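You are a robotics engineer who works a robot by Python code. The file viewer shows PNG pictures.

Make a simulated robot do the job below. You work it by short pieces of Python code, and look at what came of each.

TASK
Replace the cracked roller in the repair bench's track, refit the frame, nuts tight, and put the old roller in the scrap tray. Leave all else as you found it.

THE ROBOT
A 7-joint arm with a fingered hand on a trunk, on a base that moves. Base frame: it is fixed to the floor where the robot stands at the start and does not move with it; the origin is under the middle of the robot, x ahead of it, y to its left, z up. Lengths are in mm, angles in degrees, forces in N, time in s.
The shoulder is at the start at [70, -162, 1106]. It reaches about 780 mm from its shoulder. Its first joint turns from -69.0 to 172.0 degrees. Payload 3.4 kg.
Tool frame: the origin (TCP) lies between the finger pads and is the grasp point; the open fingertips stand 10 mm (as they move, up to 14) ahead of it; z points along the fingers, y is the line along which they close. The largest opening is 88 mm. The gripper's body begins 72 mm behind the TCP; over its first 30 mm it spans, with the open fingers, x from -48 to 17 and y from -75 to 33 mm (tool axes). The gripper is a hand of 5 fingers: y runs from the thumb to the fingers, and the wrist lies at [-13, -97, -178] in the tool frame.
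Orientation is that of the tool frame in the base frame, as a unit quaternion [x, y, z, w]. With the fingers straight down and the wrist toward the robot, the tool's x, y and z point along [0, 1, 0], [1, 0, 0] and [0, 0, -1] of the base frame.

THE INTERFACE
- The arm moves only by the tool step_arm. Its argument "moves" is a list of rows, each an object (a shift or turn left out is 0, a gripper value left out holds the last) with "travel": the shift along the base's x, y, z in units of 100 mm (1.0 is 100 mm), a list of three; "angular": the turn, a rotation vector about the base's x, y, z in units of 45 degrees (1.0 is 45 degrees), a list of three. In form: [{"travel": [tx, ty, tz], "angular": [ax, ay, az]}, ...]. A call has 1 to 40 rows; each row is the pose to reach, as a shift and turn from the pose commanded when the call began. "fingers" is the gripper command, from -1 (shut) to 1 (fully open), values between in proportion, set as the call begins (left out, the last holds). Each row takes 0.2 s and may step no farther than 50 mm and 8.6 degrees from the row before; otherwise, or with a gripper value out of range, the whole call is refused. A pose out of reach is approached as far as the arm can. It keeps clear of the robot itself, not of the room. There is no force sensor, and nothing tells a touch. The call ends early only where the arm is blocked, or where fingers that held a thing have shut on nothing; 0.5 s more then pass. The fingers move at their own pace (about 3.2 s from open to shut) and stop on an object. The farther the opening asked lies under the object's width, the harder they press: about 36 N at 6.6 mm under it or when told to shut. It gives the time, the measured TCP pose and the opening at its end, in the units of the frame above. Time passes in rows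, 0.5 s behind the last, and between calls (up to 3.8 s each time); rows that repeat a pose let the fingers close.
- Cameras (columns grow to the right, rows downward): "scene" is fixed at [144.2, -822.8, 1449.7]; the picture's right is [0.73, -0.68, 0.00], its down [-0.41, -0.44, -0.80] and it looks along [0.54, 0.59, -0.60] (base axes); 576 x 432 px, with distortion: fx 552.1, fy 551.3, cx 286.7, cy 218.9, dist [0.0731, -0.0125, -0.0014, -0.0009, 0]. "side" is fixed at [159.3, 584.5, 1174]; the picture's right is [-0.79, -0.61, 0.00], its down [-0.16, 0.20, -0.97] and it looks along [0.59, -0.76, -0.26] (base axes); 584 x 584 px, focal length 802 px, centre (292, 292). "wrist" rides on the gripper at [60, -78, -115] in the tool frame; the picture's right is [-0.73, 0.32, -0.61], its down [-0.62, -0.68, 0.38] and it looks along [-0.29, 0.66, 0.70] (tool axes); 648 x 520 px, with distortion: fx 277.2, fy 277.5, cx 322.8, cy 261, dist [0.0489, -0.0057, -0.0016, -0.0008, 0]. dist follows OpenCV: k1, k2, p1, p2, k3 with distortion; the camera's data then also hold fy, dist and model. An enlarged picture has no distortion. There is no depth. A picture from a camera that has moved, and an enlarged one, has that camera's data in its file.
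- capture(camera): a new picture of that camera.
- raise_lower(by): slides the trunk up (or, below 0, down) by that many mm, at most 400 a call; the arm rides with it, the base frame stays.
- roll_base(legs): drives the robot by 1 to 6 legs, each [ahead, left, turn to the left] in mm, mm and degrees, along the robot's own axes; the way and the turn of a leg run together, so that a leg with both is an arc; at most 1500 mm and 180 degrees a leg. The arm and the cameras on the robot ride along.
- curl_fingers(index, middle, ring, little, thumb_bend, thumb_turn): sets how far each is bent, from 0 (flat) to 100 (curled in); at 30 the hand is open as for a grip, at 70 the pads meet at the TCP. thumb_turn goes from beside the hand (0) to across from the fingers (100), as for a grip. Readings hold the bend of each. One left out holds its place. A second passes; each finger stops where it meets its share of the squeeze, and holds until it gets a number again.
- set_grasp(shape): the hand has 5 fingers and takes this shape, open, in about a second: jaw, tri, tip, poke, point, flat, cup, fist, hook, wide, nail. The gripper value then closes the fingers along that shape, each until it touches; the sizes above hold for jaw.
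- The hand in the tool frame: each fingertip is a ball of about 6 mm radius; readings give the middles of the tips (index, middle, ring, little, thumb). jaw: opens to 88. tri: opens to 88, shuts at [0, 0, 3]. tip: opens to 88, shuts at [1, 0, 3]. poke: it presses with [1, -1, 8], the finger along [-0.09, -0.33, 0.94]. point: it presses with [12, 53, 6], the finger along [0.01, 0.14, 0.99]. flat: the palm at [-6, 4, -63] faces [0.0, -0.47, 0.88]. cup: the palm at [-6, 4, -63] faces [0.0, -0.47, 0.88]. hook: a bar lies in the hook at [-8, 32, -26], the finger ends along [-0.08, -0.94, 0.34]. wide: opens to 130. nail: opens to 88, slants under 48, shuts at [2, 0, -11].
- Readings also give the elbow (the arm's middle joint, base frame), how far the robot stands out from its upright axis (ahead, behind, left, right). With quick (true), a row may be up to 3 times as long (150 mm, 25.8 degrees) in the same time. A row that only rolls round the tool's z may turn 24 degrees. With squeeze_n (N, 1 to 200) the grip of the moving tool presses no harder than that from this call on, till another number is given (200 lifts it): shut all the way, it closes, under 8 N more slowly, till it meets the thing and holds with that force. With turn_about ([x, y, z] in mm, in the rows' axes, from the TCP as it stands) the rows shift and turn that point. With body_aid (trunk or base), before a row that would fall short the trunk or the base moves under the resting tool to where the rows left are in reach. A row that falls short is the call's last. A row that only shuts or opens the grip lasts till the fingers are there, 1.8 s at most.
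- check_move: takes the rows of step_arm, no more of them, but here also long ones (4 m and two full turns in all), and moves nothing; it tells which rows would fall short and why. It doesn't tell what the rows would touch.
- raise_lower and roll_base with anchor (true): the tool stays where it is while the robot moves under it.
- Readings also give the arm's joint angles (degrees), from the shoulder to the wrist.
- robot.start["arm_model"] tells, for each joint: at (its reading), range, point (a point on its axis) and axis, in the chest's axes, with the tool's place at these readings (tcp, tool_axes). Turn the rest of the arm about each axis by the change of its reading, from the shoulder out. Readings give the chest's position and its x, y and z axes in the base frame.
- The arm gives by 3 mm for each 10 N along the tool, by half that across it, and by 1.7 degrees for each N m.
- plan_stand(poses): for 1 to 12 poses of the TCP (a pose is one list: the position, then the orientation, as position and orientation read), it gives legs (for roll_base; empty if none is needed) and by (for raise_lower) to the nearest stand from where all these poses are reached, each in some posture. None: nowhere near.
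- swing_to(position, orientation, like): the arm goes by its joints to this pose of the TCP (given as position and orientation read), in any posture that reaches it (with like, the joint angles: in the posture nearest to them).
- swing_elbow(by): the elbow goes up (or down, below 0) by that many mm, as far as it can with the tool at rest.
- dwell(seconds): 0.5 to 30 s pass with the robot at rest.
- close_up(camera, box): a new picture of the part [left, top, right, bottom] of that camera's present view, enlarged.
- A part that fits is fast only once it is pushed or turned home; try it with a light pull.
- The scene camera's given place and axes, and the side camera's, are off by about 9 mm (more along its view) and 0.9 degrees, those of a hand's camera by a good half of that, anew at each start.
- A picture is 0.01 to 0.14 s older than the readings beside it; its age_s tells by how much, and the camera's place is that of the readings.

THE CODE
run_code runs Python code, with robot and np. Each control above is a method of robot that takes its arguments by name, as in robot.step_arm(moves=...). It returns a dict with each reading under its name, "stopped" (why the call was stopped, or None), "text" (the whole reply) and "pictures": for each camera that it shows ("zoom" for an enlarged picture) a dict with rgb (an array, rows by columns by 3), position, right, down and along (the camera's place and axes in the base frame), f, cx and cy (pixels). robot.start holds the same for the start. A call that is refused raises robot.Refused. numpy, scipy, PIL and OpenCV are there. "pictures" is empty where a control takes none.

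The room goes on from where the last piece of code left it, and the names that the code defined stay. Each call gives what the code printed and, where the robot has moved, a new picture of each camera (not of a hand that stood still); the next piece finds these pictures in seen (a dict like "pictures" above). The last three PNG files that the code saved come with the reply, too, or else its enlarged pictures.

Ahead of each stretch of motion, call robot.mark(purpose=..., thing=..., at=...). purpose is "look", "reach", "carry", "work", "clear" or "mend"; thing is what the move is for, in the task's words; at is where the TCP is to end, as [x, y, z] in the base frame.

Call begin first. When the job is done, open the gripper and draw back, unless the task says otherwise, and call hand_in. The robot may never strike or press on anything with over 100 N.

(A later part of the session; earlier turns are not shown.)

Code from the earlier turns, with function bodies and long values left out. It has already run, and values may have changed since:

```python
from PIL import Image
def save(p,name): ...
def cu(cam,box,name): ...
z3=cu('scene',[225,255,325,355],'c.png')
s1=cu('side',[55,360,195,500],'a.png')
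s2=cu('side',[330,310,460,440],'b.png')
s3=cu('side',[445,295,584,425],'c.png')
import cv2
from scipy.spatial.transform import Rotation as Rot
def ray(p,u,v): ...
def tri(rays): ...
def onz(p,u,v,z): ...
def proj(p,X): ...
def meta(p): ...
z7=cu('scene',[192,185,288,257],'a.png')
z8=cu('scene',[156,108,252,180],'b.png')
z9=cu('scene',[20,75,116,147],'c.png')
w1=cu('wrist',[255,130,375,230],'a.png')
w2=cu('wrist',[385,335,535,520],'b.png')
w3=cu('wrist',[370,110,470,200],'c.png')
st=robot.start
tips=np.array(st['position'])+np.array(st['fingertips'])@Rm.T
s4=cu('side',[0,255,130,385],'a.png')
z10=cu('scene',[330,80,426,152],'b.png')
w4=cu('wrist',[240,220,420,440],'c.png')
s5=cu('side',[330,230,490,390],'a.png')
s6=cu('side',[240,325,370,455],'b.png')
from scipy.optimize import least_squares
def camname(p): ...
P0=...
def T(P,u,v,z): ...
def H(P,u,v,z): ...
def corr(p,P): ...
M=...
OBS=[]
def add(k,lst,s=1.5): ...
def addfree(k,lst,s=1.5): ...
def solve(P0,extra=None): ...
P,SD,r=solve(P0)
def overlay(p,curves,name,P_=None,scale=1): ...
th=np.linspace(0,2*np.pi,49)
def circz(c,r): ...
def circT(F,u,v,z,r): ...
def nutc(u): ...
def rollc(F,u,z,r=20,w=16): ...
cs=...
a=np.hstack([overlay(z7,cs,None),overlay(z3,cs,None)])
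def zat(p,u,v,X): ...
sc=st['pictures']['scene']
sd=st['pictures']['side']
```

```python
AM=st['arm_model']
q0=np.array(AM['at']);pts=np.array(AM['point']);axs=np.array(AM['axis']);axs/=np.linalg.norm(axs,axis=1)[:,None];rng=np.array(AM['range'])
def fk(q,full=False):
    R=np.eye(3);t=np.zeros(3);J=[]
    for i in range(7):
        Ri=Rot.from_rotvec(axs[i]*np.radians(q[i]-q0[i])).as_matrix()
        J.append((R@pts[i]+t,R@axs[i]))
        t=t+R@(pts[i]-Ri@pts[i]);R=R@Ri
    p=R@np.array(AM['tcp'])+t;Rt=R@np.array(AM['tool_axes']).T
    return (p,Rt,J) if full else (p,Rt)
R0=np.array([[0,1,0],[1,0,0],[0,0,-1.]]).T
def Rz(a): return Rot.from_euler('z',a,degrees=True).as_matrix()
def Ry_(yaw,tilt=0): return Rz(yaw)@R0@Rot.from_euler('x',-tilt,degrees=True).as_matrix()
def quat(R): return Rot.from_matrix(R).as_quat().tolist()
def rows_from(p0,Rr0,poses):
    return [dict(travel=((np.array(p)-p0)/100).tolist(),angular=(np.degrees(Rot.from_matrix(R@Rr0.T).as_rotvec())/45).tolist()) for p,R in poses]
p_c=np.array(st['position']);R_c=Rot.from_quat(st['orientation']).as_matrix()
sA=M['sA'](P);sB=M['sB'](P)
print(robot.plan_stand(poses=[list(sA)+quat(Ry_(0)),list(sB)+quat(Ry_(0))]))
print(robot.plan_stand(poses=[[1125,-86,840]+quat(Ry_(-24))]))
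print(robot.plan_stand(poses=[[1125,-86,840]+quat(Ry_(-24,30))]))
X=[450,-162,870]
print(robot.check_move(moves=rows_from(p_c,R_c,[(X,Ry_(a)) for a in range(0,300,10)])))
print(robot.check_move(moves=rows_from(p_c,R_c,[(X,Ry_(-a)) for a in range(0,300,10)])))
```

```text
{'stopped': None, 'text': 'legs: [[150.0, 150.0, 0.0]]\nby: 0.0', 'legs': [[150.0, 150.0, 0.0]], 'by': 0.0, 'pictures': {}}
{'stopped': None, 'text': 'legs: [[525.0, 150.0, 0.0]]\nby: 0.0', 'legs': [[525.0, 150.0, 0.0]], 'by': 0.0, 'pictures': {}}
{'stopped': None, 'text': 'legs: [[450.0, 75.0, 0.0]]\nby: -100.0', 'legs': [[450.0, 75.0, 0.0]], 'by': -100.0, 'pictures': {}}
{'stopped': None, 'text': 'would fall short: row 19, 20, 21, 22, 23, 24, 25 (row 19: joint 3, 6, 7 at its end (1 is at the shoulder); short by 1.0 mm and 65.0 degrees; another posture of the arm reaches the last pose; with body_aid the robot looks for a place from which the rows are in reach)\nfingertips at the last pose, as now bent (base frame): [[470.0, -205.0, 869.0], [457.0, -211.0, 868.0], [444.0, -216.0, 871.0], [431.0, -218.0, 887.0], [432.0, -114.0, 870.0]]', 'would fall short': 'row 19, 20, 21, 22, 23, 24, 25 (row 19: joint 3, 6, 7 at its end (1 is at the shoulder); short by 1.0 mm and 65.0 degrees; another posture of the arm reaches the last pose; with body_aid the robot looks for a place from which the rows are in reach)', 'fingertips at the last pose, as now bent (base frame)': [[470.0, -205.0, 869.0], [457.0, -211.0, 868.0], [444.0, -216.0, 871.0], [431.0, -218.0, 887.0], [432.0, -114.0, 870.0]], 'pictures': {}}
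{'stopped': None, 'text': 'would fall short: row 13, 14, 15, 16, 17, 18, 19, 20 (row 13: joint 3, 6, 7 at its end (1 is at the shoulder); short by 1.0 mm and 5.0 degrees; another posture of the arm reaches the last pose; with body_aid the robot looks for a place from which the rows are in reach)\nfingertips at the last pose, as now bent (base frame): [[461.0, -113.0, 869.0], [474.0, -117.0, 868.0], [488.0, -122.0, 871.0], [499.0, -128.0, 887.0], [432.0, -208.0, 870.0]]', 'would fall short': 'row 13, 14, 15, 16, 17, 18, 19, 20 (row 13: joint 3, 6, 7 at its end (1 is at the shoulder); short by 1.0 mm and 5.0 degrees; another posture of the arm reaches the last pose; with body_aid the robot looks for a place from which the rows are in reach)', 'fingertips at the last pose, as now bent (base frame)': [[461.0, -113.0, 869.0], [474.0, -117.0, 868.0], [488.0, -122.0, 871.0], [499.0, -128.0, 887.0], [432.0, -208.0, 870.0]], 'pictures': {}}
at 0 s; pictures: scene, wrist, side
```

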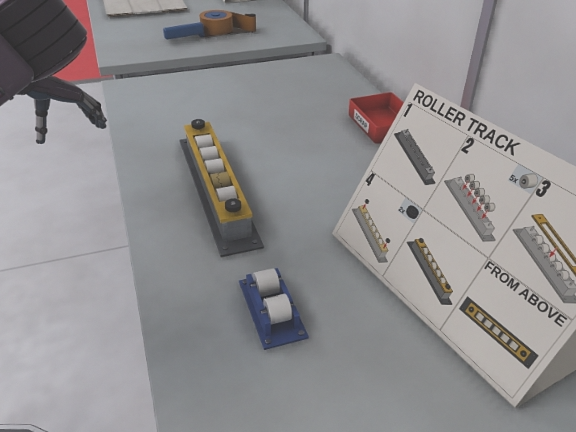

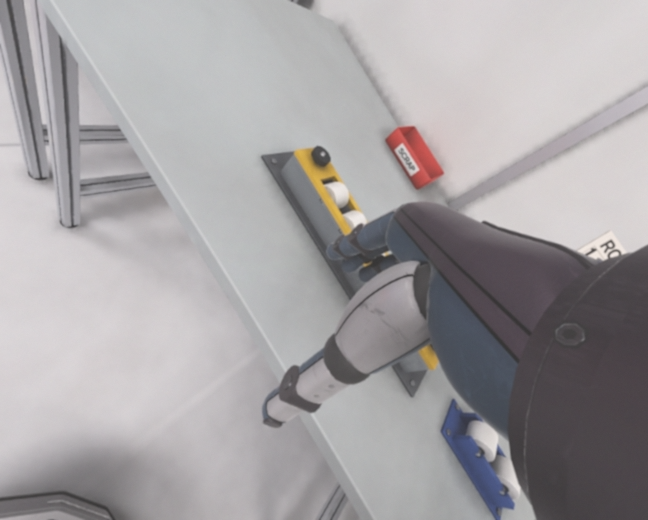

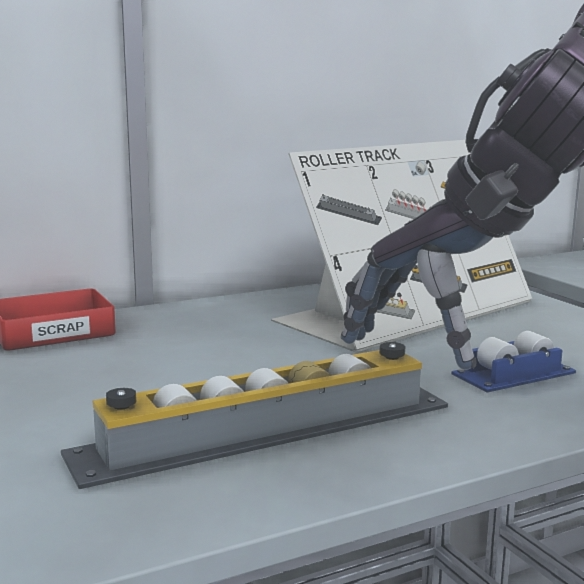

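```python
import re,time
def short_rows(r):
    s=r.get('would fall short')
    if not s or not isinstance(s,str) or not s.startswith('row'): return []
    return [int(a) for a in re.findall(r'\d+',s.split('(')[0])]
def yawrange(X,y0=30):
    out=[]
    for sg in (-1,1):
        angs=[y0+sg*a for a in range(0,260,10)]
        s=short_rows(robot.check_move(moves=rows_from(p_c,R_c,[(X,Ry_(a)) for a in angs])))
        out.append(angs[-1] if not s else (None if s[0]==1 else angs[s[0]-2]))
    return out
t0=time.time()
for z in (870,770,680):
    print('z',z)
    for x in (380,450,520):
        print(x,[(y,yawrange([x,y,z])) for y in (-400,-300,-160,0)])
        if time.time()-t0>200: break
print(time.time()-t0)
w5=cu('wrist',[0,0,330,270],'a.png');w6=cu('wrist',[0,200,400,520],'b.png');s7=cu('side',[330,400,584,584],'c.png')
```

```text
z 870
380 [(-400, [-50, 100]), (-300, [-40, 140]), (-160, [20, 170]), (0, [-90, 170])]
450 [(-400, [-80, 100]), (-300, [-80, 130]), (-160, [-110, 170]), (0, [-110, 170])]
520 [(-400, [-110, 80]), (-300, [-100, 100]), (-160, [-100, 130]), (0, [-90, 140])]
z 770
380 [(-400, [-140, 140]), (-300, [-60, 170]), (-160, [-60, 170]), (0, [-50, 90])]
450 [(-400, [-140, 100]), (-300, [-130, 150]), (-160, [-100, 170]), (0, [-110, 170])]
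520 [(-400, [-130, 80]), (-300, [-130, 110]), (-160, [-120, 140]), (0, [-90, 140])]
z 680
380 [(-400, [0, 170]), (-300, [-100, 170]), (-160, [-60, 170]), (0, [-50, 170])]
450 [(-400, [0, 90]), (-300, [-150, 150]), (-160, [-100, 170]), (0, [-110, 170])]
520 [(-400, [0, 50]), (-300, [-130, 90]), (-160, [-120, 120]), (0, [-90, 120])]
84.14862895011902
at 0 s; pictures: scene, wrist, side, a.png, b.png, c.png
```

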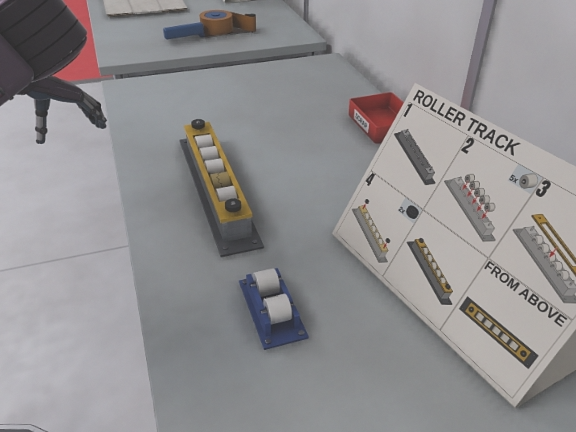

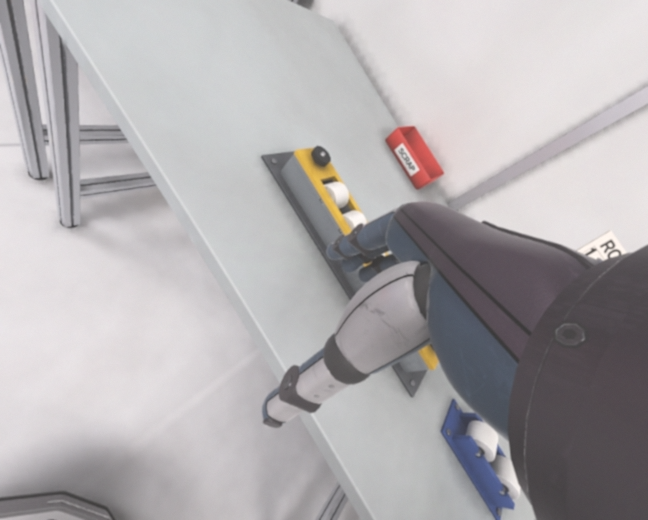

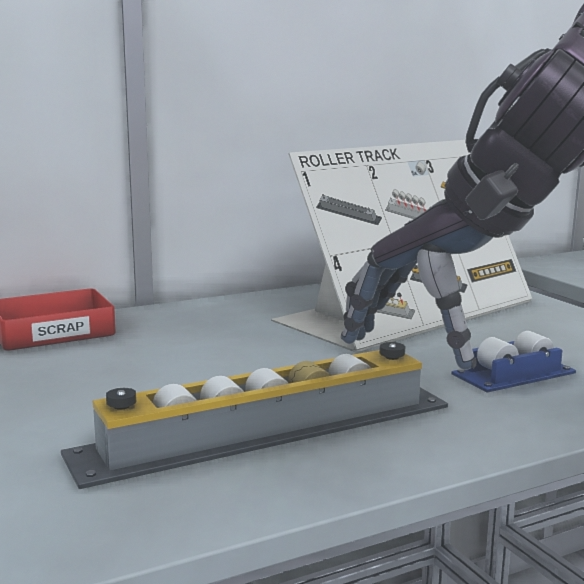

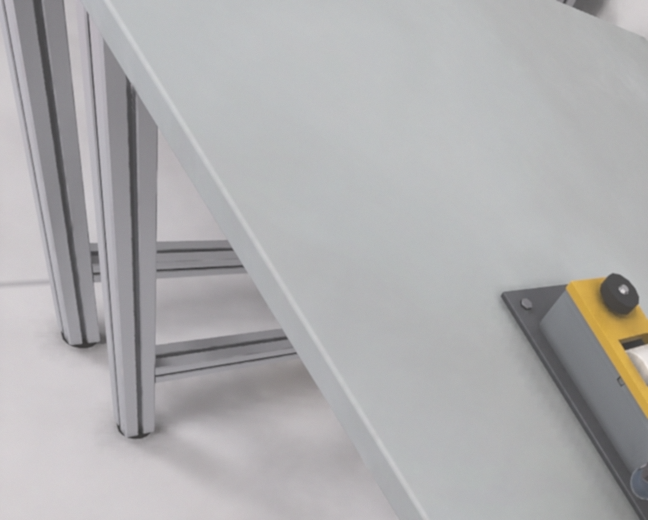

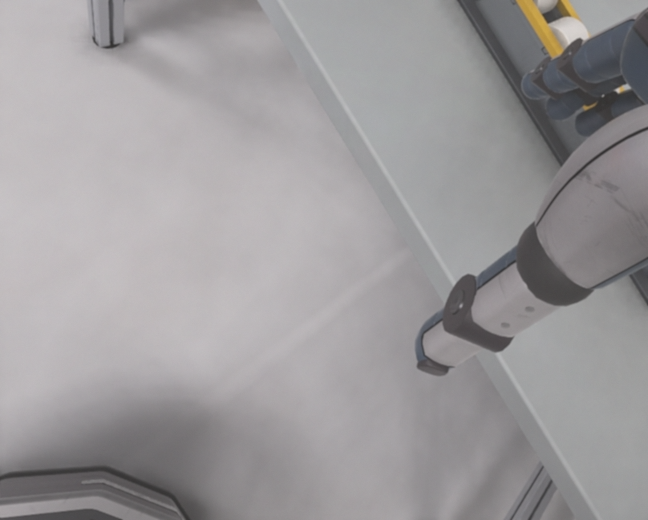

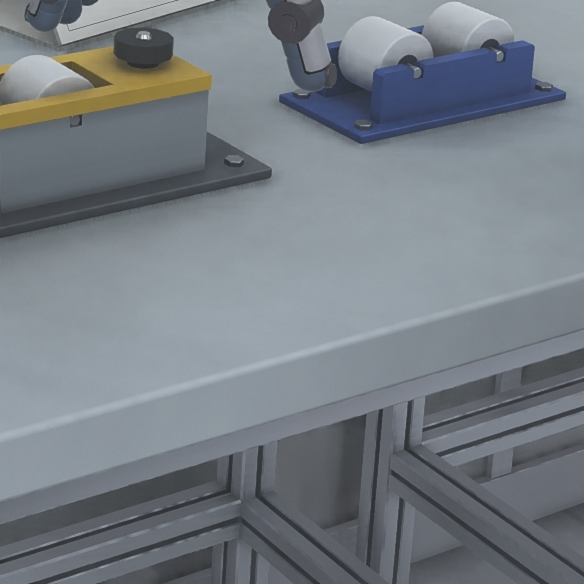

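```python
TY=P['yaw']-90
def test_stand(bu,bv,hd,up):
    b=T(P,bu,bv,up)
    rel=lambda X:Rz(-hd)@(np.array(X)-b)
    out=[b.round(0)]
    for X in (sA,sB):
        yr=yawrange(rel(X));out.append((rel(X).round(0).tolist(),yr))
    poses=[(rel(T(P,u,v,z)),Ry_(TY-hd)) for u,v,z in [(159,0,900),(159,-100,818),(-159,0,900),(-159,-100,818),(0,0,900),(0,0,860),(0,-100,825),(-52,0,865),(-327,10,850),(-327,10,920)]]
    r=robot.check_move(moves=rows_from(p_c,R_c,poses))
    out.append(r.get('would fall short'))
    print(bu,bv,hd,up,out)
for c in [(-50,-455,0,100),(-50,-455,-10,100),(-40,-470,-5,100),(-50,-440,-15,100),(-50,-455,-10,160)]: test_stand(*c)
```

```text
-50 -455 0 100 [array([240., 112., 100.]), ([501.0, 1.0, 775.0], [-100, 150]), ([368.0, -288.0, 775.0], [-50, 170]), 'row 4, 5, 7, 8 (row 4: joint 3, 4, 6 at its end (1 is at the shoulder); short by 30.0 mm and 0.0 degrees; another posture of the arm reaches the last pose; with body_aid the robot looks for a place from which the rows are in reach)']
-50 -455 -10 100 [array([240., 112., 100.]), ([493.0, 87.0, 775.0], [-70, 140]), ([413.0, -220.0, 775.0], [-90, 170]), 'row 4, 5 (row 4: joint 3, 6 at its end (1 is at the shoulder); short by 21.0 mm and 0.0 degrees; another posture of the arm reaches the last pose; with body_aid the robot looks for a place from which the rows are in reach)']
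-40 -470 -5 100 [array([230., 127., 100.]), ([509.0, 30.0, 775.0], [-90, 140]), ([403.0, -269.0, 775.0], [-100, 170]), 'row 7 (row 7: joint 3, 6 at its end (1 is at the shoulder); short by 10.0 mm and 0.0 degrees; another posture of the arm reaches the last pose; with body_aid the robot looks for a place from which the rows are in reach)']
-50 -440 -15 100 [array([254., 105., 100.]), ([469.0, 133.0, 775.0], [-50, 150]), ([416.0, -181.0, 775.0], [-80, 170]), 'row 4, 5 (row 4: joint 3, 6 at its end (1 is at the shoulder); short by 30.0 mm and 0.0 degrees; another posture of the arm reaches the last pose; with body_aid the robot looks for a place from which the rows are in reach)']
-50 -455 -10 160 [array([240., 112., 160.]), ([493.0, 87.0, 715.0], [-60, 130]), ([413.0, -220.0, 715.0], [-80, 170]), None]
at 0 s; pictures: scene, wrist, side
```

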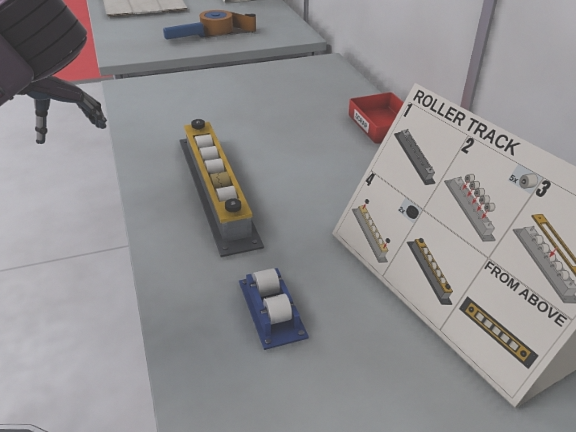

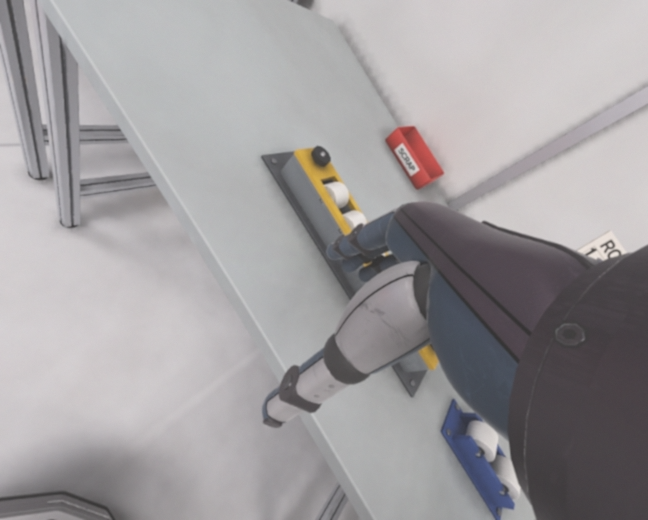

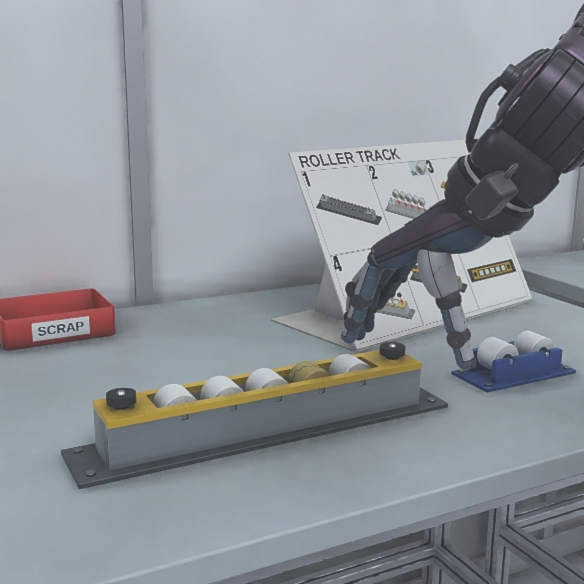

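```python
last=None
def show(r):
    global last
    last=r
    R=Rot.from_quat(r['orientation']).as_matrix()
    yaw=np.degrees(np.arctan2(R[1,1],R[0,1]))
    print('t',r['t'],'stop',r['stopped'],'pos',r['position'],'yaw %.1f'%yaw,'zax',R[:,2].round(3),'gap',r['finger_gap'],'bend',r['bend'])
    print('   tips',r['fingertips'],'q',r['joint angles'],'chest',r['chest position'])
    return r
robot.mark(purpose='reach',thing='first nut',at=[692,142,974])
r=show(robot.roll_base(legs=[[236,119,-6]]));print(r['text'])
r=show(robot.raise_lower(by=140,anchor=True))
r=show(robot.set_grasp(shape='tri'));print(r['text'])
```

```text
t 2.2 stop None pos [700.4, 129.9, 974.8] yaw -6.1 zax [-0.001  0.001 -1.   ] gap 87.8 bend [30.0, 30.0, 30.0, 30.0, 30.0, 97.0]
   tips [[5.2, 48.6, 2.0], [-9.6, 49.5, 3.3], [-22.9, 49.9, -0.1], [-36.0, 48.5, -15.8], [0.6, -50.1, 0.9]] q [116.9, 10.1, -108.1, 113.5, 72.5, -76.2, 107.3] chest [245.1, 104.0, 1105.8]
t: 2.2
position: [700.4, 129.9, 974.8]
orientation: [0.744, 0.669, 0.0, -0.001]
finger_gap: 87.8
shape: jaw
bend: [30.0, 30.0, 30.0, 30.0, 30.0, 97.0]
fingertips: [[5.2, 48.6, 2.0], [-9.6, 49.5, 3.3], [-22.9, 49.9, -0.1], [-36.0, 48.5, -15.8], [0.6, -50.1, 0.9]]
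joint angles: [116.9, 10.1, -108.1, 113.5, 72.5, -76.2, 107.3]
elbow: [572.8, -118.5, 1237.6]
trunk travel left (down, up): [-592.0, 348.0]
robot x, y, heading: [241.7, 104.3, -6.0]
stands out: [516.0, 261.0, 261.0, 261.0]
chest position: [245.1, 104.0, 1105.8]
chest axes: [[0.9946, -0.1041, -0.0014], [0.1041, 0.9946, 0.0006], [0.0014, -0.0007, 1.0]]
t 4.9 stop None pos [700.2, 129.6, 974.4] yaw -6.1 zax [-0.001  0.001 -1.   ] gap 87.8 bend [30.0, 30.0, 30.0, 30.0, 30.0, 97.0]
   tips [[5.2, 48.6, 2.0], [-9.6, 49.5, 3.3], [-22.9, 49.9, -0.1], [-36.0, 48.5, -15.8], [0.6, -50.1, 0.9]] q [100.9, 5.1, -120.5, 111.3, 52.1, -72.7, 119.6] chest [245.5, 104.5, 1242.3]
t 5.8 stop None pos [700.2, 129.6, 974.9] yaw -6.1 zax [-0.003  0.003 -1.   ] gap 86.5 bend [31.0, 30.0, 93.0, 92.0, 30.0, 97.0]
   tips [[6.9, 49.6, 1.7], [-7.7, 50.4, 2.9], [-20.8, -6.2, -42.4], [-30.2, -8.5, -46.4], [0.6, -50.1, 0.9]] q [100.9, 5.1, -120.5, 111.3, 52.2, -72.7, 119.6] chest [245.4, 104.5, 1242.3]
t: 5.8
position: [700.2, 129.6, 974.9]
orientation: [0.744, 0.669, 0.0, -0.002]
finger_gap: 86.5
shape: tri
bend: [31.0, 30.0, 93.0, 92.0, 30.0, 97.0]
fingertips: [[6.9, 49.6, 1.7], [-7.7, 50.4, 2.9], [-20.8, -6.2, -42.4], [-30.2, -8.5, -46.4], [0.6, -50.1, 0.9]]
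joint angles: [100.9, 5.1, -120.5, 111.3, 52.2, -72.7, 119.6]
elbow: [604.8, -99.9, 1285.7]
trunk travel left (down, up): [-732.0, 208.0]
robot x, y, heading: [241.8, 104.3, -6.0]
stands out: [515.0, 261.0, 261.0, 261.0]
chest position: [245.4, 104.5, 1242.3]
chest axes: [[0.9946, -0.1041, -0.0009], [0.1041, 0.9946, 0.0007], [0.0008, -0.0008, 1.0]]
at 6 s; pictures: scene, wrist, side
```

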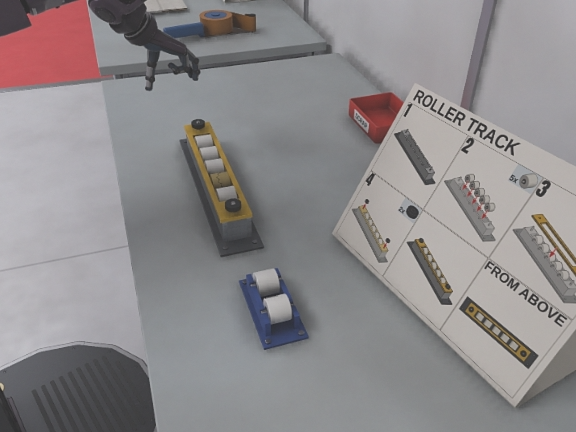

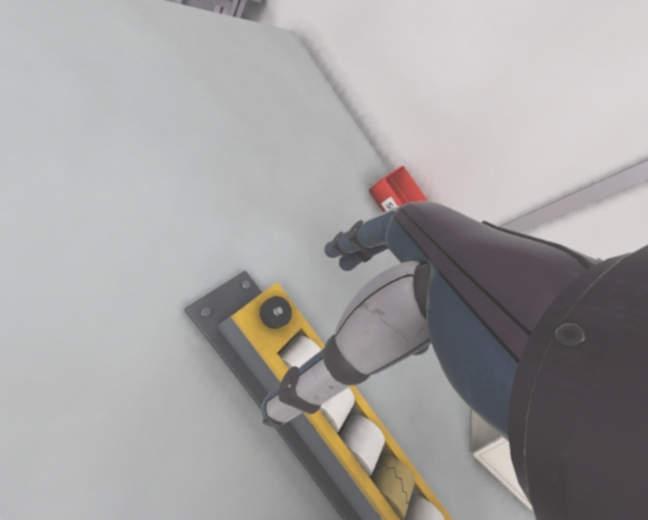

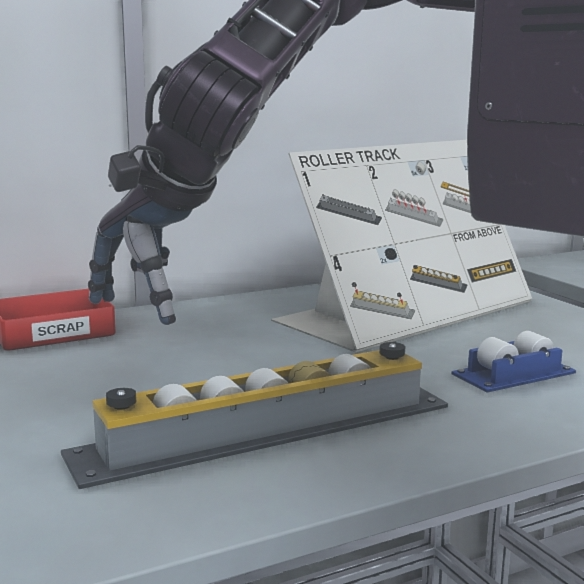

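```python
def tipsW(r):
    return np.array(r['position'])+np.array(r['fingertips'])@Rot.from_quat(r['orientation']).as_matrix().T
def zoomat(cam,X,half,name=None):
    base=seen[cam] if cam=='wrist' else st['pictures'][cam]
    if cam=='wrist': base=robot.capture(camera='wrist')['pictures']['wrist']
    u,v=proj(corr(base,P),X)[0];h,w=base['rgb'].shape[:2]
    hx=half;hy=half*h/w
    u=min(max(u,hx),w-hx);v=min(max(v,hy),h-hy)
    p=robot.close_up(camera=cam,box=[int(round(u-hx)),int(round(v-hy)),int(round(u+hx)),int(round(v+hy))])['pictures']['zoom']
    if name: save(p,name)
    return p
def ball(p,X,r=6):
    q=corr(p,P);d=np.array(X)-q['position'];d/=np.linalg.norm(d);a=np.cross(d,[0,0,1.]);a/=np.linalg.norm(a);b=np.cross(d,a)
    return np.array(X)+r*(np.outer(np.cos(th),a)+np.outer(np.sin(th),b))
tw1=tipsW(last)
w7=zoomat('wrist',T(P,165,-5,845),80,'a.png')
s8=zoomat('side',last['position'],55);z12=zoomat('scene',last['position'],48)
overlay(s8,[ball(s8,tw1[i]) for i in (0,1,4)],'b.png');overlay(z12,[ball(z12,tw1[i]) for i in (0,1,4)],'c.png')
for k in ('sA','fAn','fAf','wAn','wAf','bAn','bAf','pAn','pAf','cAn'): print(k,proj(corr(w7,P),M[k](P)).round(1))
print(proj(corr(s8,P),tw1).round(1),proj(corr(z12,P),tw1).round(1))
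```

```text
sA [[410.6 236.8]]
fAn [[226.1 252.6]]
fAf [[401.9 118. ]]
wAn [[400.5 410.4]]
wAf [[501.2 305.6]]
bAn [[111.4 239.6]]
bAf [[274.4 127. ]]
pAn [[ 24.8 225.6]]
pAf [[272.3  67.6]]
cAn [[154.9 298.5]]
[[ 95.  256.4]
 [164.3 246.9]
 [405.9  35.4]
 [458.6   6.1]
 [471.5 361.1]] [[404.5 182.3]
 [427.5 198.9]
 [282.9 122.6]
 [288.6 121.5]
 [150.3 256.8]]
at 6 s; pictures: a.png, b.png, c.png
```

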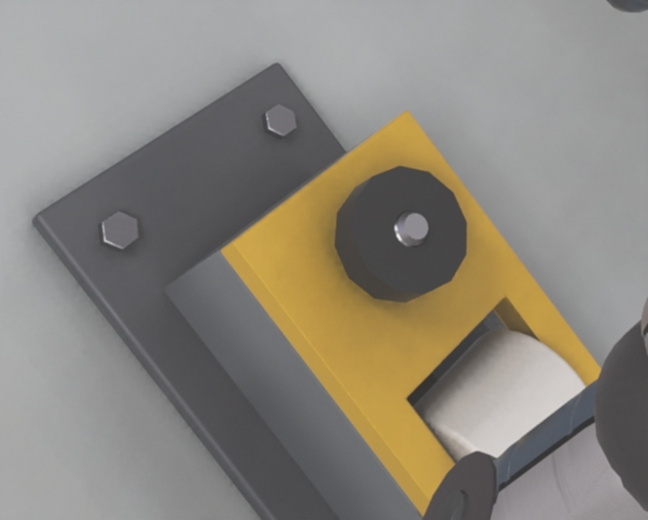

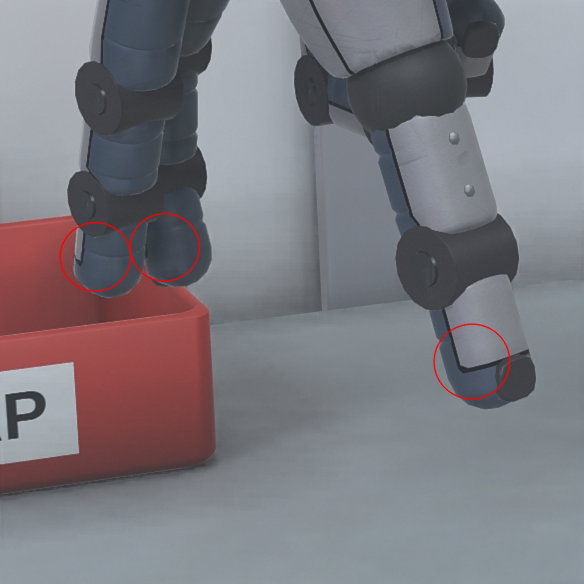

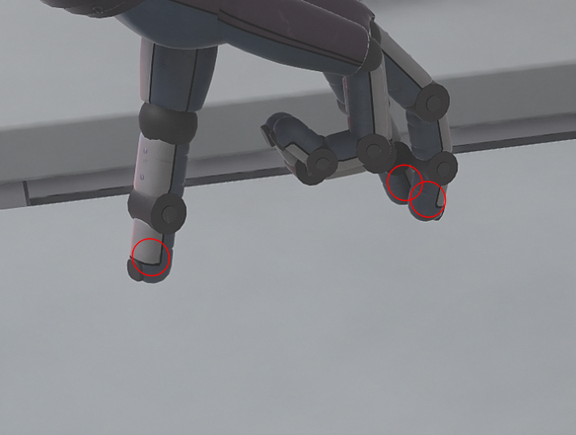

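```python
for k,uv in dict(sA=(414,228),fAn=(232,243),fAf=(408,111),wAn=(406,399),wAf=(506,296),bAn=(121,229),bAf=(282,119),pAn=(35,216),pAf=(277,62),cAn=(166,289)).items(): add(k,[(w7,*uv)],2)
def addtip(tag,X,lst,s=3):
    M[tag]=(lambda P,X=np.array(X).copy():X);add(tag,lst,s)
addtip('t1_0',tw1[0],[(s8,107,264),(z12,404,187)])
addtip('t1_1',tw1[1],[(s8,178,255),(z12,426,204)])
addtip('t1_4',tw1[4],[(s8,485,368),(z12,152,263)],4)
_corr0=corr
def stkey(p): return 'st%.0f_%.0f_%.0f_'%tuple(p['position'])
def corr(p,P):
    q=_corr0(p,P)
    if camname(p)=='wrist' and stkey(p)+'0' in P:
        d=np.array([P[stkey(p)+str(i)] for i in range(6)]);R=Rot.from_rotvec(np.radians(d[3:])).as_matrix()
        q['position']=q['position']+d[:3]
        for k in ('right','down','along'): q[k]=R@q[k]
    return q
def refit(extra=None,verbose=True):
    global P,SD
    Pn=dict(P)
    for k,p,u,v,s in OBS:
        if camname(p)=='wrist':
            for i in range(6): Pn.setdefault(stkey(p)+str(i),0.)
    def ex(P):
        r=[P[k]/(.4 if int(k[-1])<3 else .1) for k in P if k.startswith('st')]
        return r+(list(extra(P)) if extra else [])
    P,SD,r=solve(Pn,ex)
    if verbose:
        for k in P:
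            if not k.startswith(('st','l')): print(k,round(P[k],2),'+-',round(SD[k],2),end=' | ')
        print()
    for i,o in enumerate(OBS):
        e=r[2*i:2*i+2]
        if np.abs(e).max()>1.5: print(o[0],camname(o[1]),(e*o[4]).round(1))
    print(M['sA'](P),M['sB'](P))
refit()
```

```text
cx 675.7 +- 0.54 | cy -32.24 +- 0.62 | yaw 65.34 +- 0.13 | Lf 181.84 +- 0.42 | Wf 28.6 +- 0.17 | zf 858.88 +- 0.45 | tf 7.75 +- 0.24 | Ls 160.01 +- 0.41 | zs 874.97 +- 0.47 | Lw 130.04 +- 0.33 | Ww 18.82 +- 0.18 | Lp 214.57 +- 0.52 | Wp 39.58 +- 0.28 | zp 806.67 +- 0.56 | Lb 181.84 +- 0.48 | Wb 26.02 +- 0.27 | Lbo 200.03 +- 0.45 | Wbo 26.96 +- 0.21 | hbo 3.2 +- 0.25 | pitch 52.07 +- 0.17 | za 846.94 +- 0.48 | hx 534.71 +- 1.13 | hy -363.65 +- 1.4 | hyaw 65.34 +- 0.21 | HL 74.52 +- 0.46 | HW 34.76 +- 0.4 | Hz 805.49 +- 0.67 | HLb 66.13 +- 0.32 | HWb 26.21 +- 0.28 | Hp 29.97 +- 0.5 | Hza 831.78 +- 0.73 | Hwa 25.53 +- 0.51 | HLw 55.1 +- 0.52 | HWw 26.5 +- 0.44 | Hzw 833.77 +- 0.73 | scene0 -5.41 +- 2.81 | scene1 5.51 +- 1.86 | scene2 -4.3 +- 3.07 | scene3 -0.62 +- 0.1 | scene4 0.11 +- 0.13 | scene5 -0.22 +- 0.11 | side0 -3.66 +- 1.6 | side1 -0.5 +- 1.34 | side2 -3.91 +- 1.41 | side3 -0.11 +- 0.1 | side4 0.02 +- 0.13 | side5 -0.37 +- 0.06 | wrist0 4.45 +- 0.69 | wrist1 -0.28 +- 0.7 | wrist2 -7.23 +- 0.86 | wrist3 0.24 +- 0.13 | wrist4 -0.46 +- 0.13 | wrist5 0.11 +- 0.12 | 
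tip4 wrist [  1.9 -13.7]
[742.4547421  113.17849122 874.9688871 ] [ 608.93673993 -177.65305451  874.9688871 ]
at 6 s; pictures: none, as the robot has not moved
```

```python
from scipy.spatial.transform import Slerp
sA=M['sA'](P);sB=M['sB'](P);TY=P['yaw']-90
p_c=np.array([700.3,129.7,974.7]);R_c=Rot.from_quat([0.744,0.669,0,-0.0013]).as_matrix()
def yaw_of(R): return np.degrees(np.arctan2(R[1,1],R[0,1]))
def interp(wps,dmax=30,amax=8.0,start=None):
    p,R=start or (p_c,R_c);out=[]
    for w in wps:
        p2,R2=np.array(w[0],float),w[1];dm=w[2] if len(w)>2 else dmax
        rv=Rot.from_matrix(R2@R.T).as_rotvec()
        n=max(1,int(np.ceil(np.linalg.norm(p2-p)/dm-1e-9)),int(np.ceil(np.degrees(np.linalg.norm(rv))/amax-1e-9)))
        for i in range(1,n+1): out.append((p+(p2-p)*i/n,Rot.from_rotvec(rv*i/n).as_matrix()@R))
        p,R=p2,R2
    return out
LOG=[]
def run(poses,quiet=False,**kw):
    global p_c,R_c,last
    r=robot.step_arm(moves=rows_from(p_c,R_c,poses),**kw)
    p_c,R_c=np.array(poses[-1][0],float),poses[-1][1]
    Rm=Rot.from_quat(r['orientation']).as_matrix()
    e=np.array(r['position'])-p_c;ea=np.degrees(Rot.from_matrix(Rm@R_c.T).as_rotvec())
    last=r;r['e']=e;r['ea']=ea
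    LOG.append((p_c.copy(),R_c.copy(),{k:v for k,v in r.items() if k!='pictures'}))
    if not quiet: show(r)
    print('   err',e.round(1),ea.round(2),'gap',r['finger_gap'],'stop',r['stopped'])
    if r['stopped']: print(r['text']);raise RuntimeError('stopped')
    return r
def chk(poses):
    r=robot.check_move(moves=rows_from(p_c,R_c,poses));print(r['text'].split('\n')[0]);return r
def fg(gap): return float(np.clip(gap/44-1,-1,1))
print(yawrange(sA,20),yawrange(sB,20))
chk([(sA,Ry_(a)) for a in range(-80,141,10)])
chk([(sA,Ry_(a)) for a in range(-90,151,10)])
for uv in [(402,166),(432,173),(457,197),(467,230)]:
    d=onz(corr(w7,P),*uv,872.5)-sA;print(np.hypot(*d[:2]),np.degrees(np.arctan2(d[1],d[0]))%30)
```

```text
[-90, 140] [-90, 170]
every row is in reach
would fall short: row 1, 25 (row 1: joint 2, 6 at its end (1 is at the shoulder); short by 4.0 mm and 3.0 degrees; no clear posture reaches the last pose from here; it does with the base 100.0 mm ahead and 0.0 to the left; it does with the tool turned by [-15.0, -26.0, 0.0] degrees about the base axes; with body_aid the robot looks for a place from which the rows are in reach)
15.114917379080545 1.9540004792412269
15.422879907983273 1.835106252275063
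15.45474454843819 0.41811271117502
14.92975594073359 29.376721958126005
at 6 s; pictures: scene, wrist, side
```

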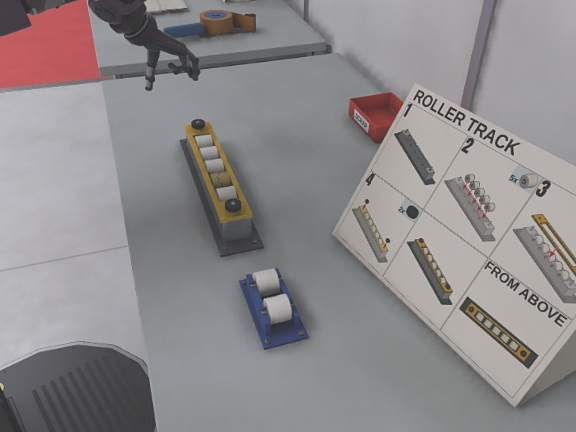

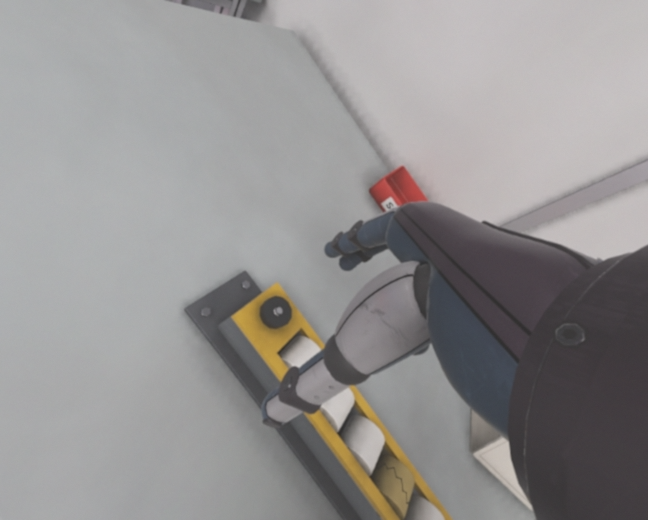

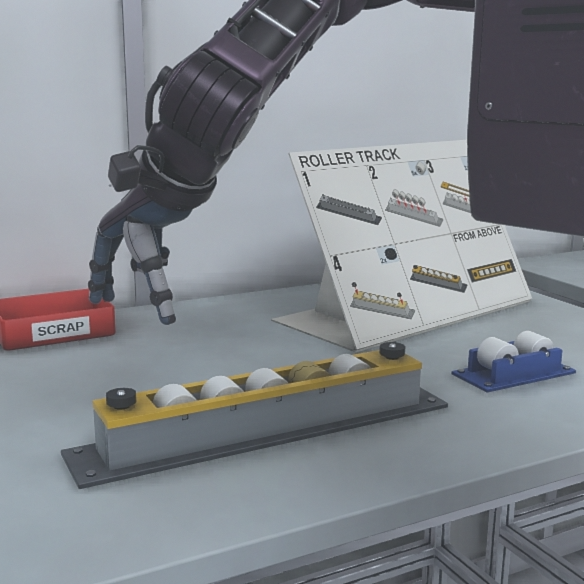

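```python
def at(X,z): return np.array([X[0],X[1],z])
robot.mark(purpose='reach',thing='first nut',at=at(sA,874).tolist())
r=run(interp([(at(sA,897),Ry_(-74))],amax=7),fingers=fg(42))
def handpics(X=None,half=48,tipsidx=(0,1,4),extra=[]):
    tw=tipsW(last);X=last['position'] if X is None else X
    a=zoomat('side',X,half);b=zoomat('scene',X,half);c=zoomat('wrist',X,110)
    for p,n in ((a,'a.png'),(b,'b.png'),(c,'c.png')): overlay(p,[ball(p,tw[i]) for i in tipsidx]+list(extra),n)
    return a,b,c
pa=handpics(extra=[circz(at(sA,872.5),15)])
```

```text
t 8.4 stop None pos [742.7, 111.1, 896.0] yaw -73.8 zax [ 0.002  0.    -1.   ] gap 41.2 bend [50.0, 51.0, 95.0, 96.0, 51.0, 100.0]
   tips [[6.9, 27.1, 4.6], [-7.0, 27.1, 3.4], [-21.1, -6.3, -46.1], [-29.9, -6.7, -51.1], [0.0, -26.8, 3.7]] q [91.5, -18.3, -136.1, 64.1, 93.1, -80.8, 150.2] chest [244.4, 105.1, 1245.8]
   err [ 0.2 -2.1 -1. ] [ 0.02 -0.11  0.21] gap 41.2 stop None
at 8 s; pictures: scene, wrist, side, a.png, b.png, c.png
```

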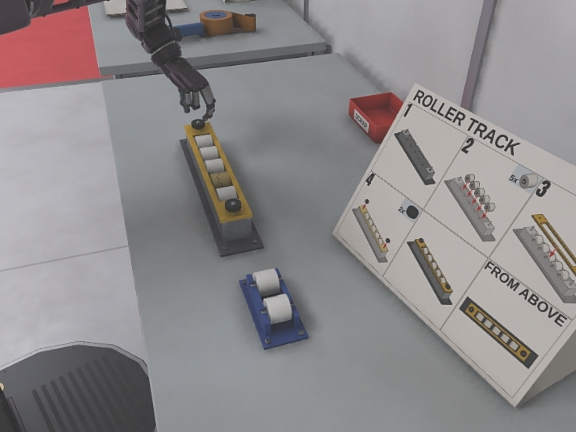

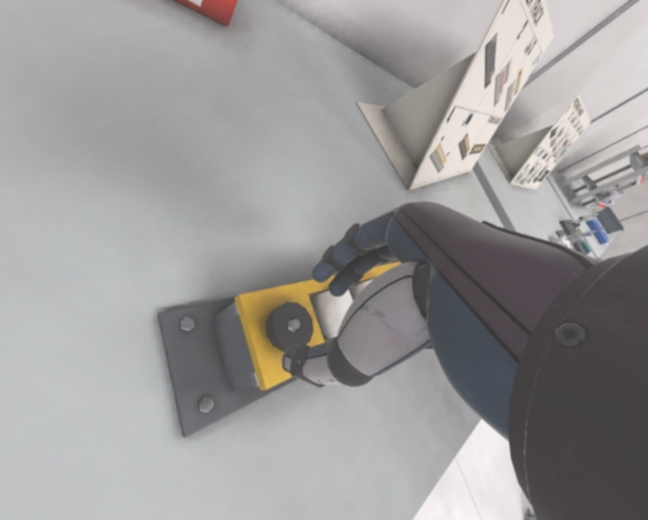

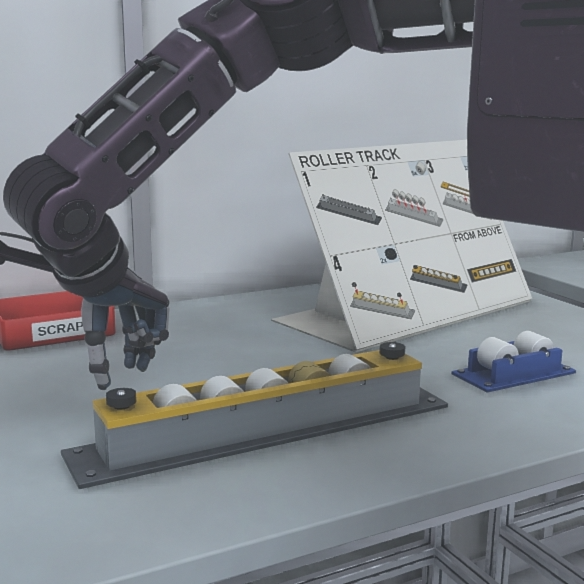

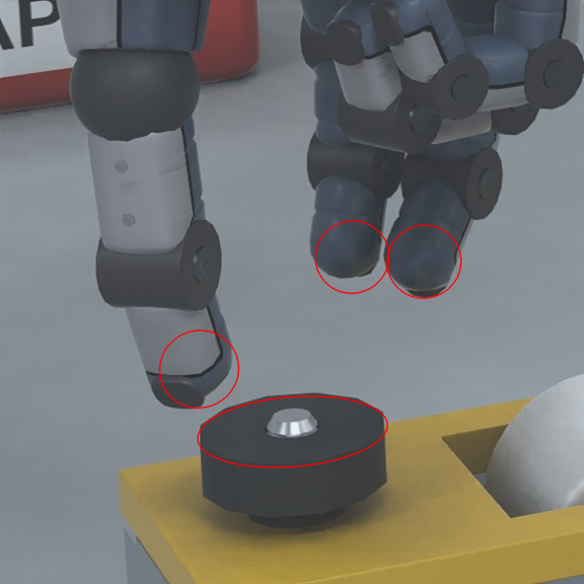

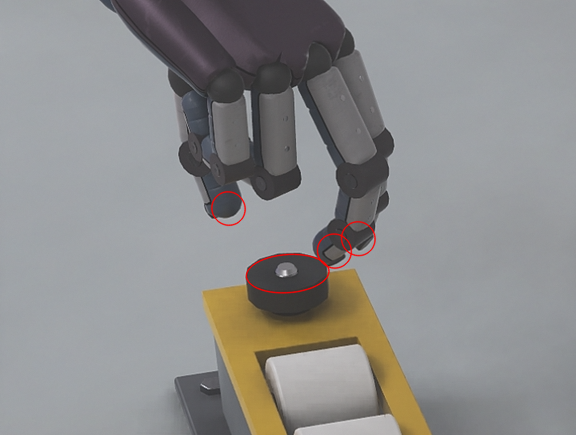

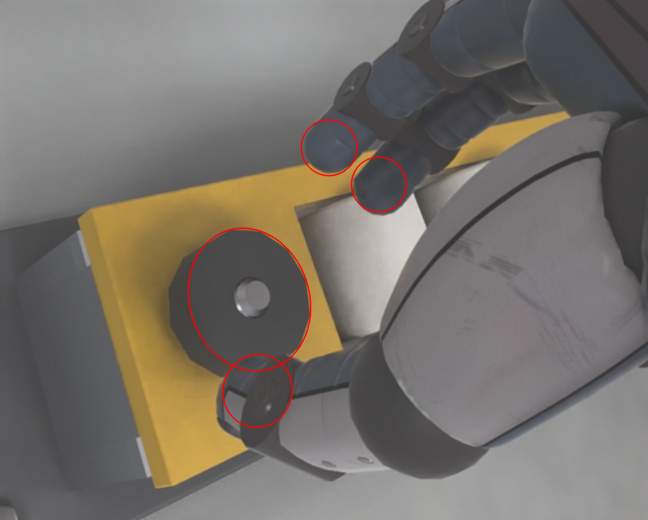

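```python
bias=np.array([0.2,-1.8,-0.8])
r=run(interp([(at(sA,872)-bias,Ry_(-74),10)]))
print(np.array(r['position'])-at(sA,872))
pb=handpics(extra=[circz(at(sA,872.5),15)])
```

```text
t 10.1 stop None pos [742.4, 114.4, 872.3] yaw -73.8 zax [ 0.  0. -1.] gap 41.2 bend [50.0, 51.0, 95.0, 96.0, 51.0, 100.0]
   tips [[6.9, 27.1, 4.6], [-7.0, 27.1, 3.4], [-21.1, -6.3, -46.1], [-29.9, -6.7, -51.1], [0.0, -26.8, 3.7]] q [87.1, -19.5, -137.2, 59.7, 91.5, -80.2, 149.5] chest [244.5, 105.3, 1245.8]
   err [ 0.1 -0.6 -0.5] [-0.   -0.    0.21] gap 41.2 stop None
[-0.0547421   1.22150878  0.3       ]
at 10 s; pictures: scene, wrist, side, a.png, b.png, c.png
```

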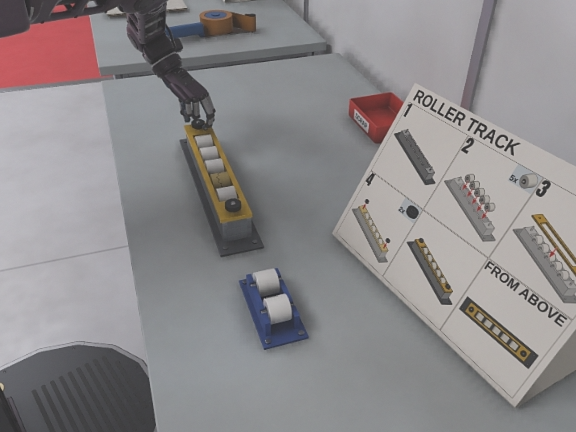

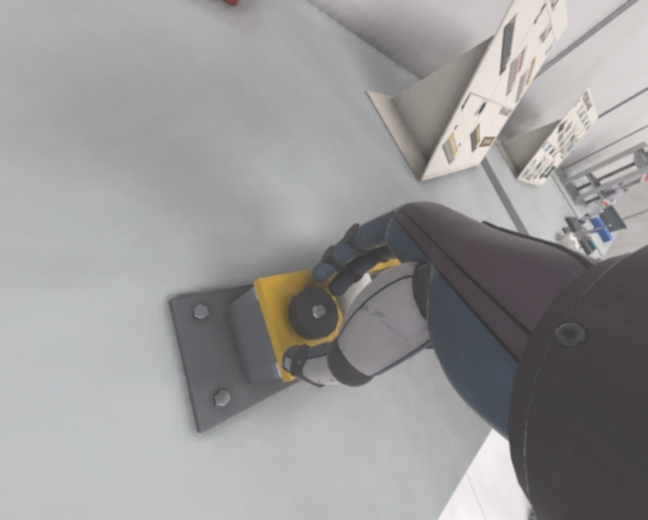

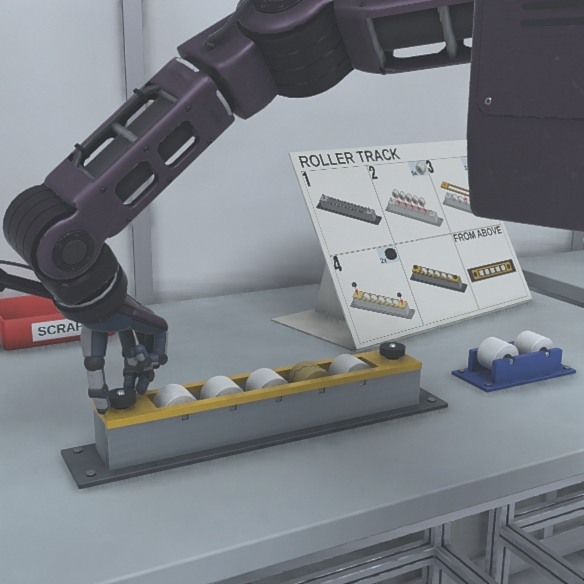

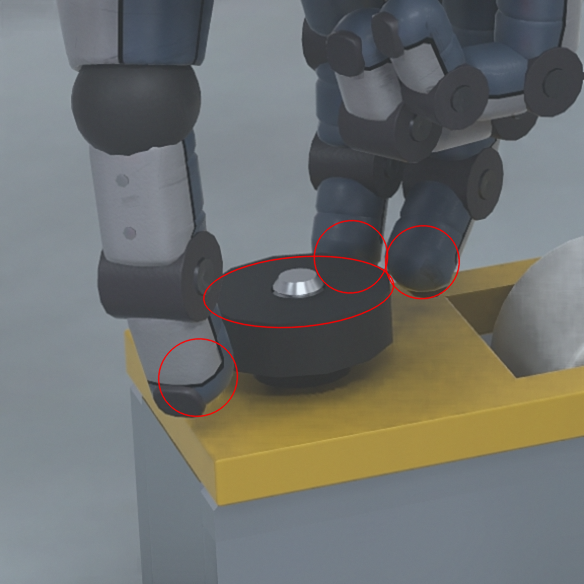

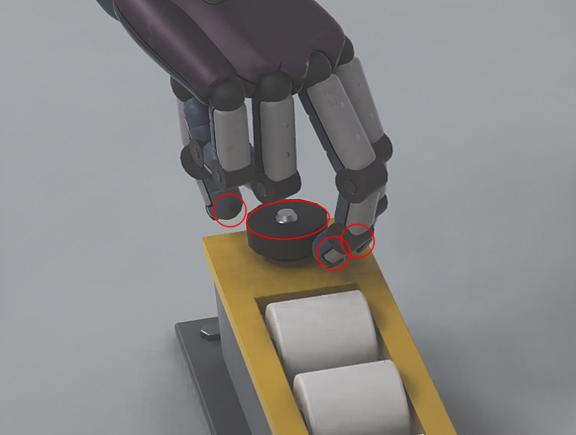

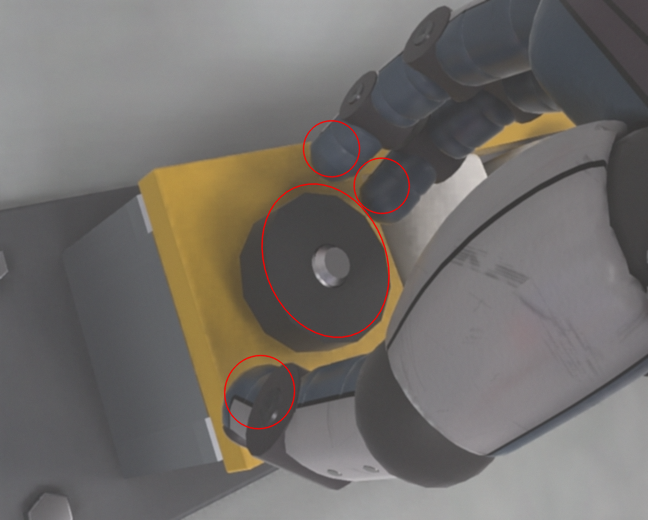

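```python
for p,l in ((pa[2],LOG[0][2]),(pb[2],LOG[1][2])):
    R=Rot.from_quat(l['orientation']).as_matrix()
    print(R.T@(p['position']-np.array(l['position'])),R.T@p['right'],R.T@p['along'],p['f'],p['cx'],p['cy'])
c=robot.capture(camera='wrist');print(c['text'],meta(c['pictures']['wrist']),meta(pb[2]),meta(seen['wrist']))
print({k:meta(v) for k,v in last['pictures'].items()})
R=Rot.from_quat(st['orientation']).as_matrix();p=st['pictures']['wrist']
print(R.T@(p['position']-np.array(st['position'])),R.T@p['right'],R.T@p['along'])
```

```text
[  61.5054199   -79.62740989 -115.60090362] [-0.72574905  0.32305605 -0.60734712] [-0.29088283  0.65596942  0.69651042] 821.4 337.5 109.1
[  59.84833992  -79.76281219 -114.6       ] [-0.72743252  0.32024537 -0.6069    ] [-0.29231593  0.65545228  0.6964    ] 820.7 343.3 118.0
taken {'position': array([777.6, 207.7, 986.9]), 'right': array([-0.6091, -0.5106,  0.6069]), 'down': array([-0.7871,  0.4835, -0.3831]), 'along': array([-0.0977, -0.711 , -0.6964]), 'f': 277.2, 'cx': 322.8, 'cy': 261.0, 'fy': 277.5, 'dist': array([ 0.0489, -0.0057, -0.0016, -0.0008,  0.    ]), 'model': 'radial', 'age_s': 0.046} {'position': array([777.6, 207.7, 986.9]), 'right': array([-0.6091, -0.5106,  0.6069]), 'down': array([-0.7871,  0.4835, -0.3831]), 'along': array([-0.0977, -0.711 , -0.6964]), 'f': 820.7, 'cx': 343.3, 'cy': 118.0, 'age_s': 0.046} {'position': array([777.6, 207.7, 986.9]), 'right': array([-0.6091, -0.5106,  0.6069]), 'down': array([-0.7871,  0.4835, -0.3831]), 'along': array([-0.0977, -0.711 , -0.6964]), 'f': 277.2, 'cx': 322.8, 'cy': 261.0, 'fy': 277.5, 'dist': array([ 0.0489, -0.0057, -0.0016, -0.0008,  0.    ]), 'model': 'radial', 'age_s': 0.046}
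{}
[  62.11311787  -78.88764178 -114.72471644] [-0.72583029  0.32172744 -0.60795488] [-0.29143911  0.65681119  0.69547761]
at 10 s; pictures: none, as the robot has not moved
```

```python
bias=np.array([0.1,-1.0,-0.6])
r=run([(at(sA,872)-bias,Ry_(-74))]*3,fingers=-1,squeeze_n=30)
pc=handpics(extra=[circz(at(sA,872.5),15)])
```

```text
t 12.0 stop None pos [742.4, 114.8, 871.7] yaw -73.8 zax [ 0.002  0.    -1.   ] gap 15.7 bend [63.0, 61.0, 100.0, 100.0, 60.0, 99.0]
   tips [[11.5, 13.1, 3.0], [-8.6, 16.1, 3.8], [-21.1, -5.7, -53.0], [-29.9, -6.3, -56.8], [3.6, -14.5, 2.5]] q [87.2, -19.4, -137.2, 59.9, 91.3, -80.0, 149.7] chest [247.0, 105.4, 1246.1]
   err [ 0.   0.6 -0.9] [ 0.02 -0.11  0.21] gap 15.7 stop None
at 12 s; pictures: scene, wrist, side, a.png, b.png, c.png
```

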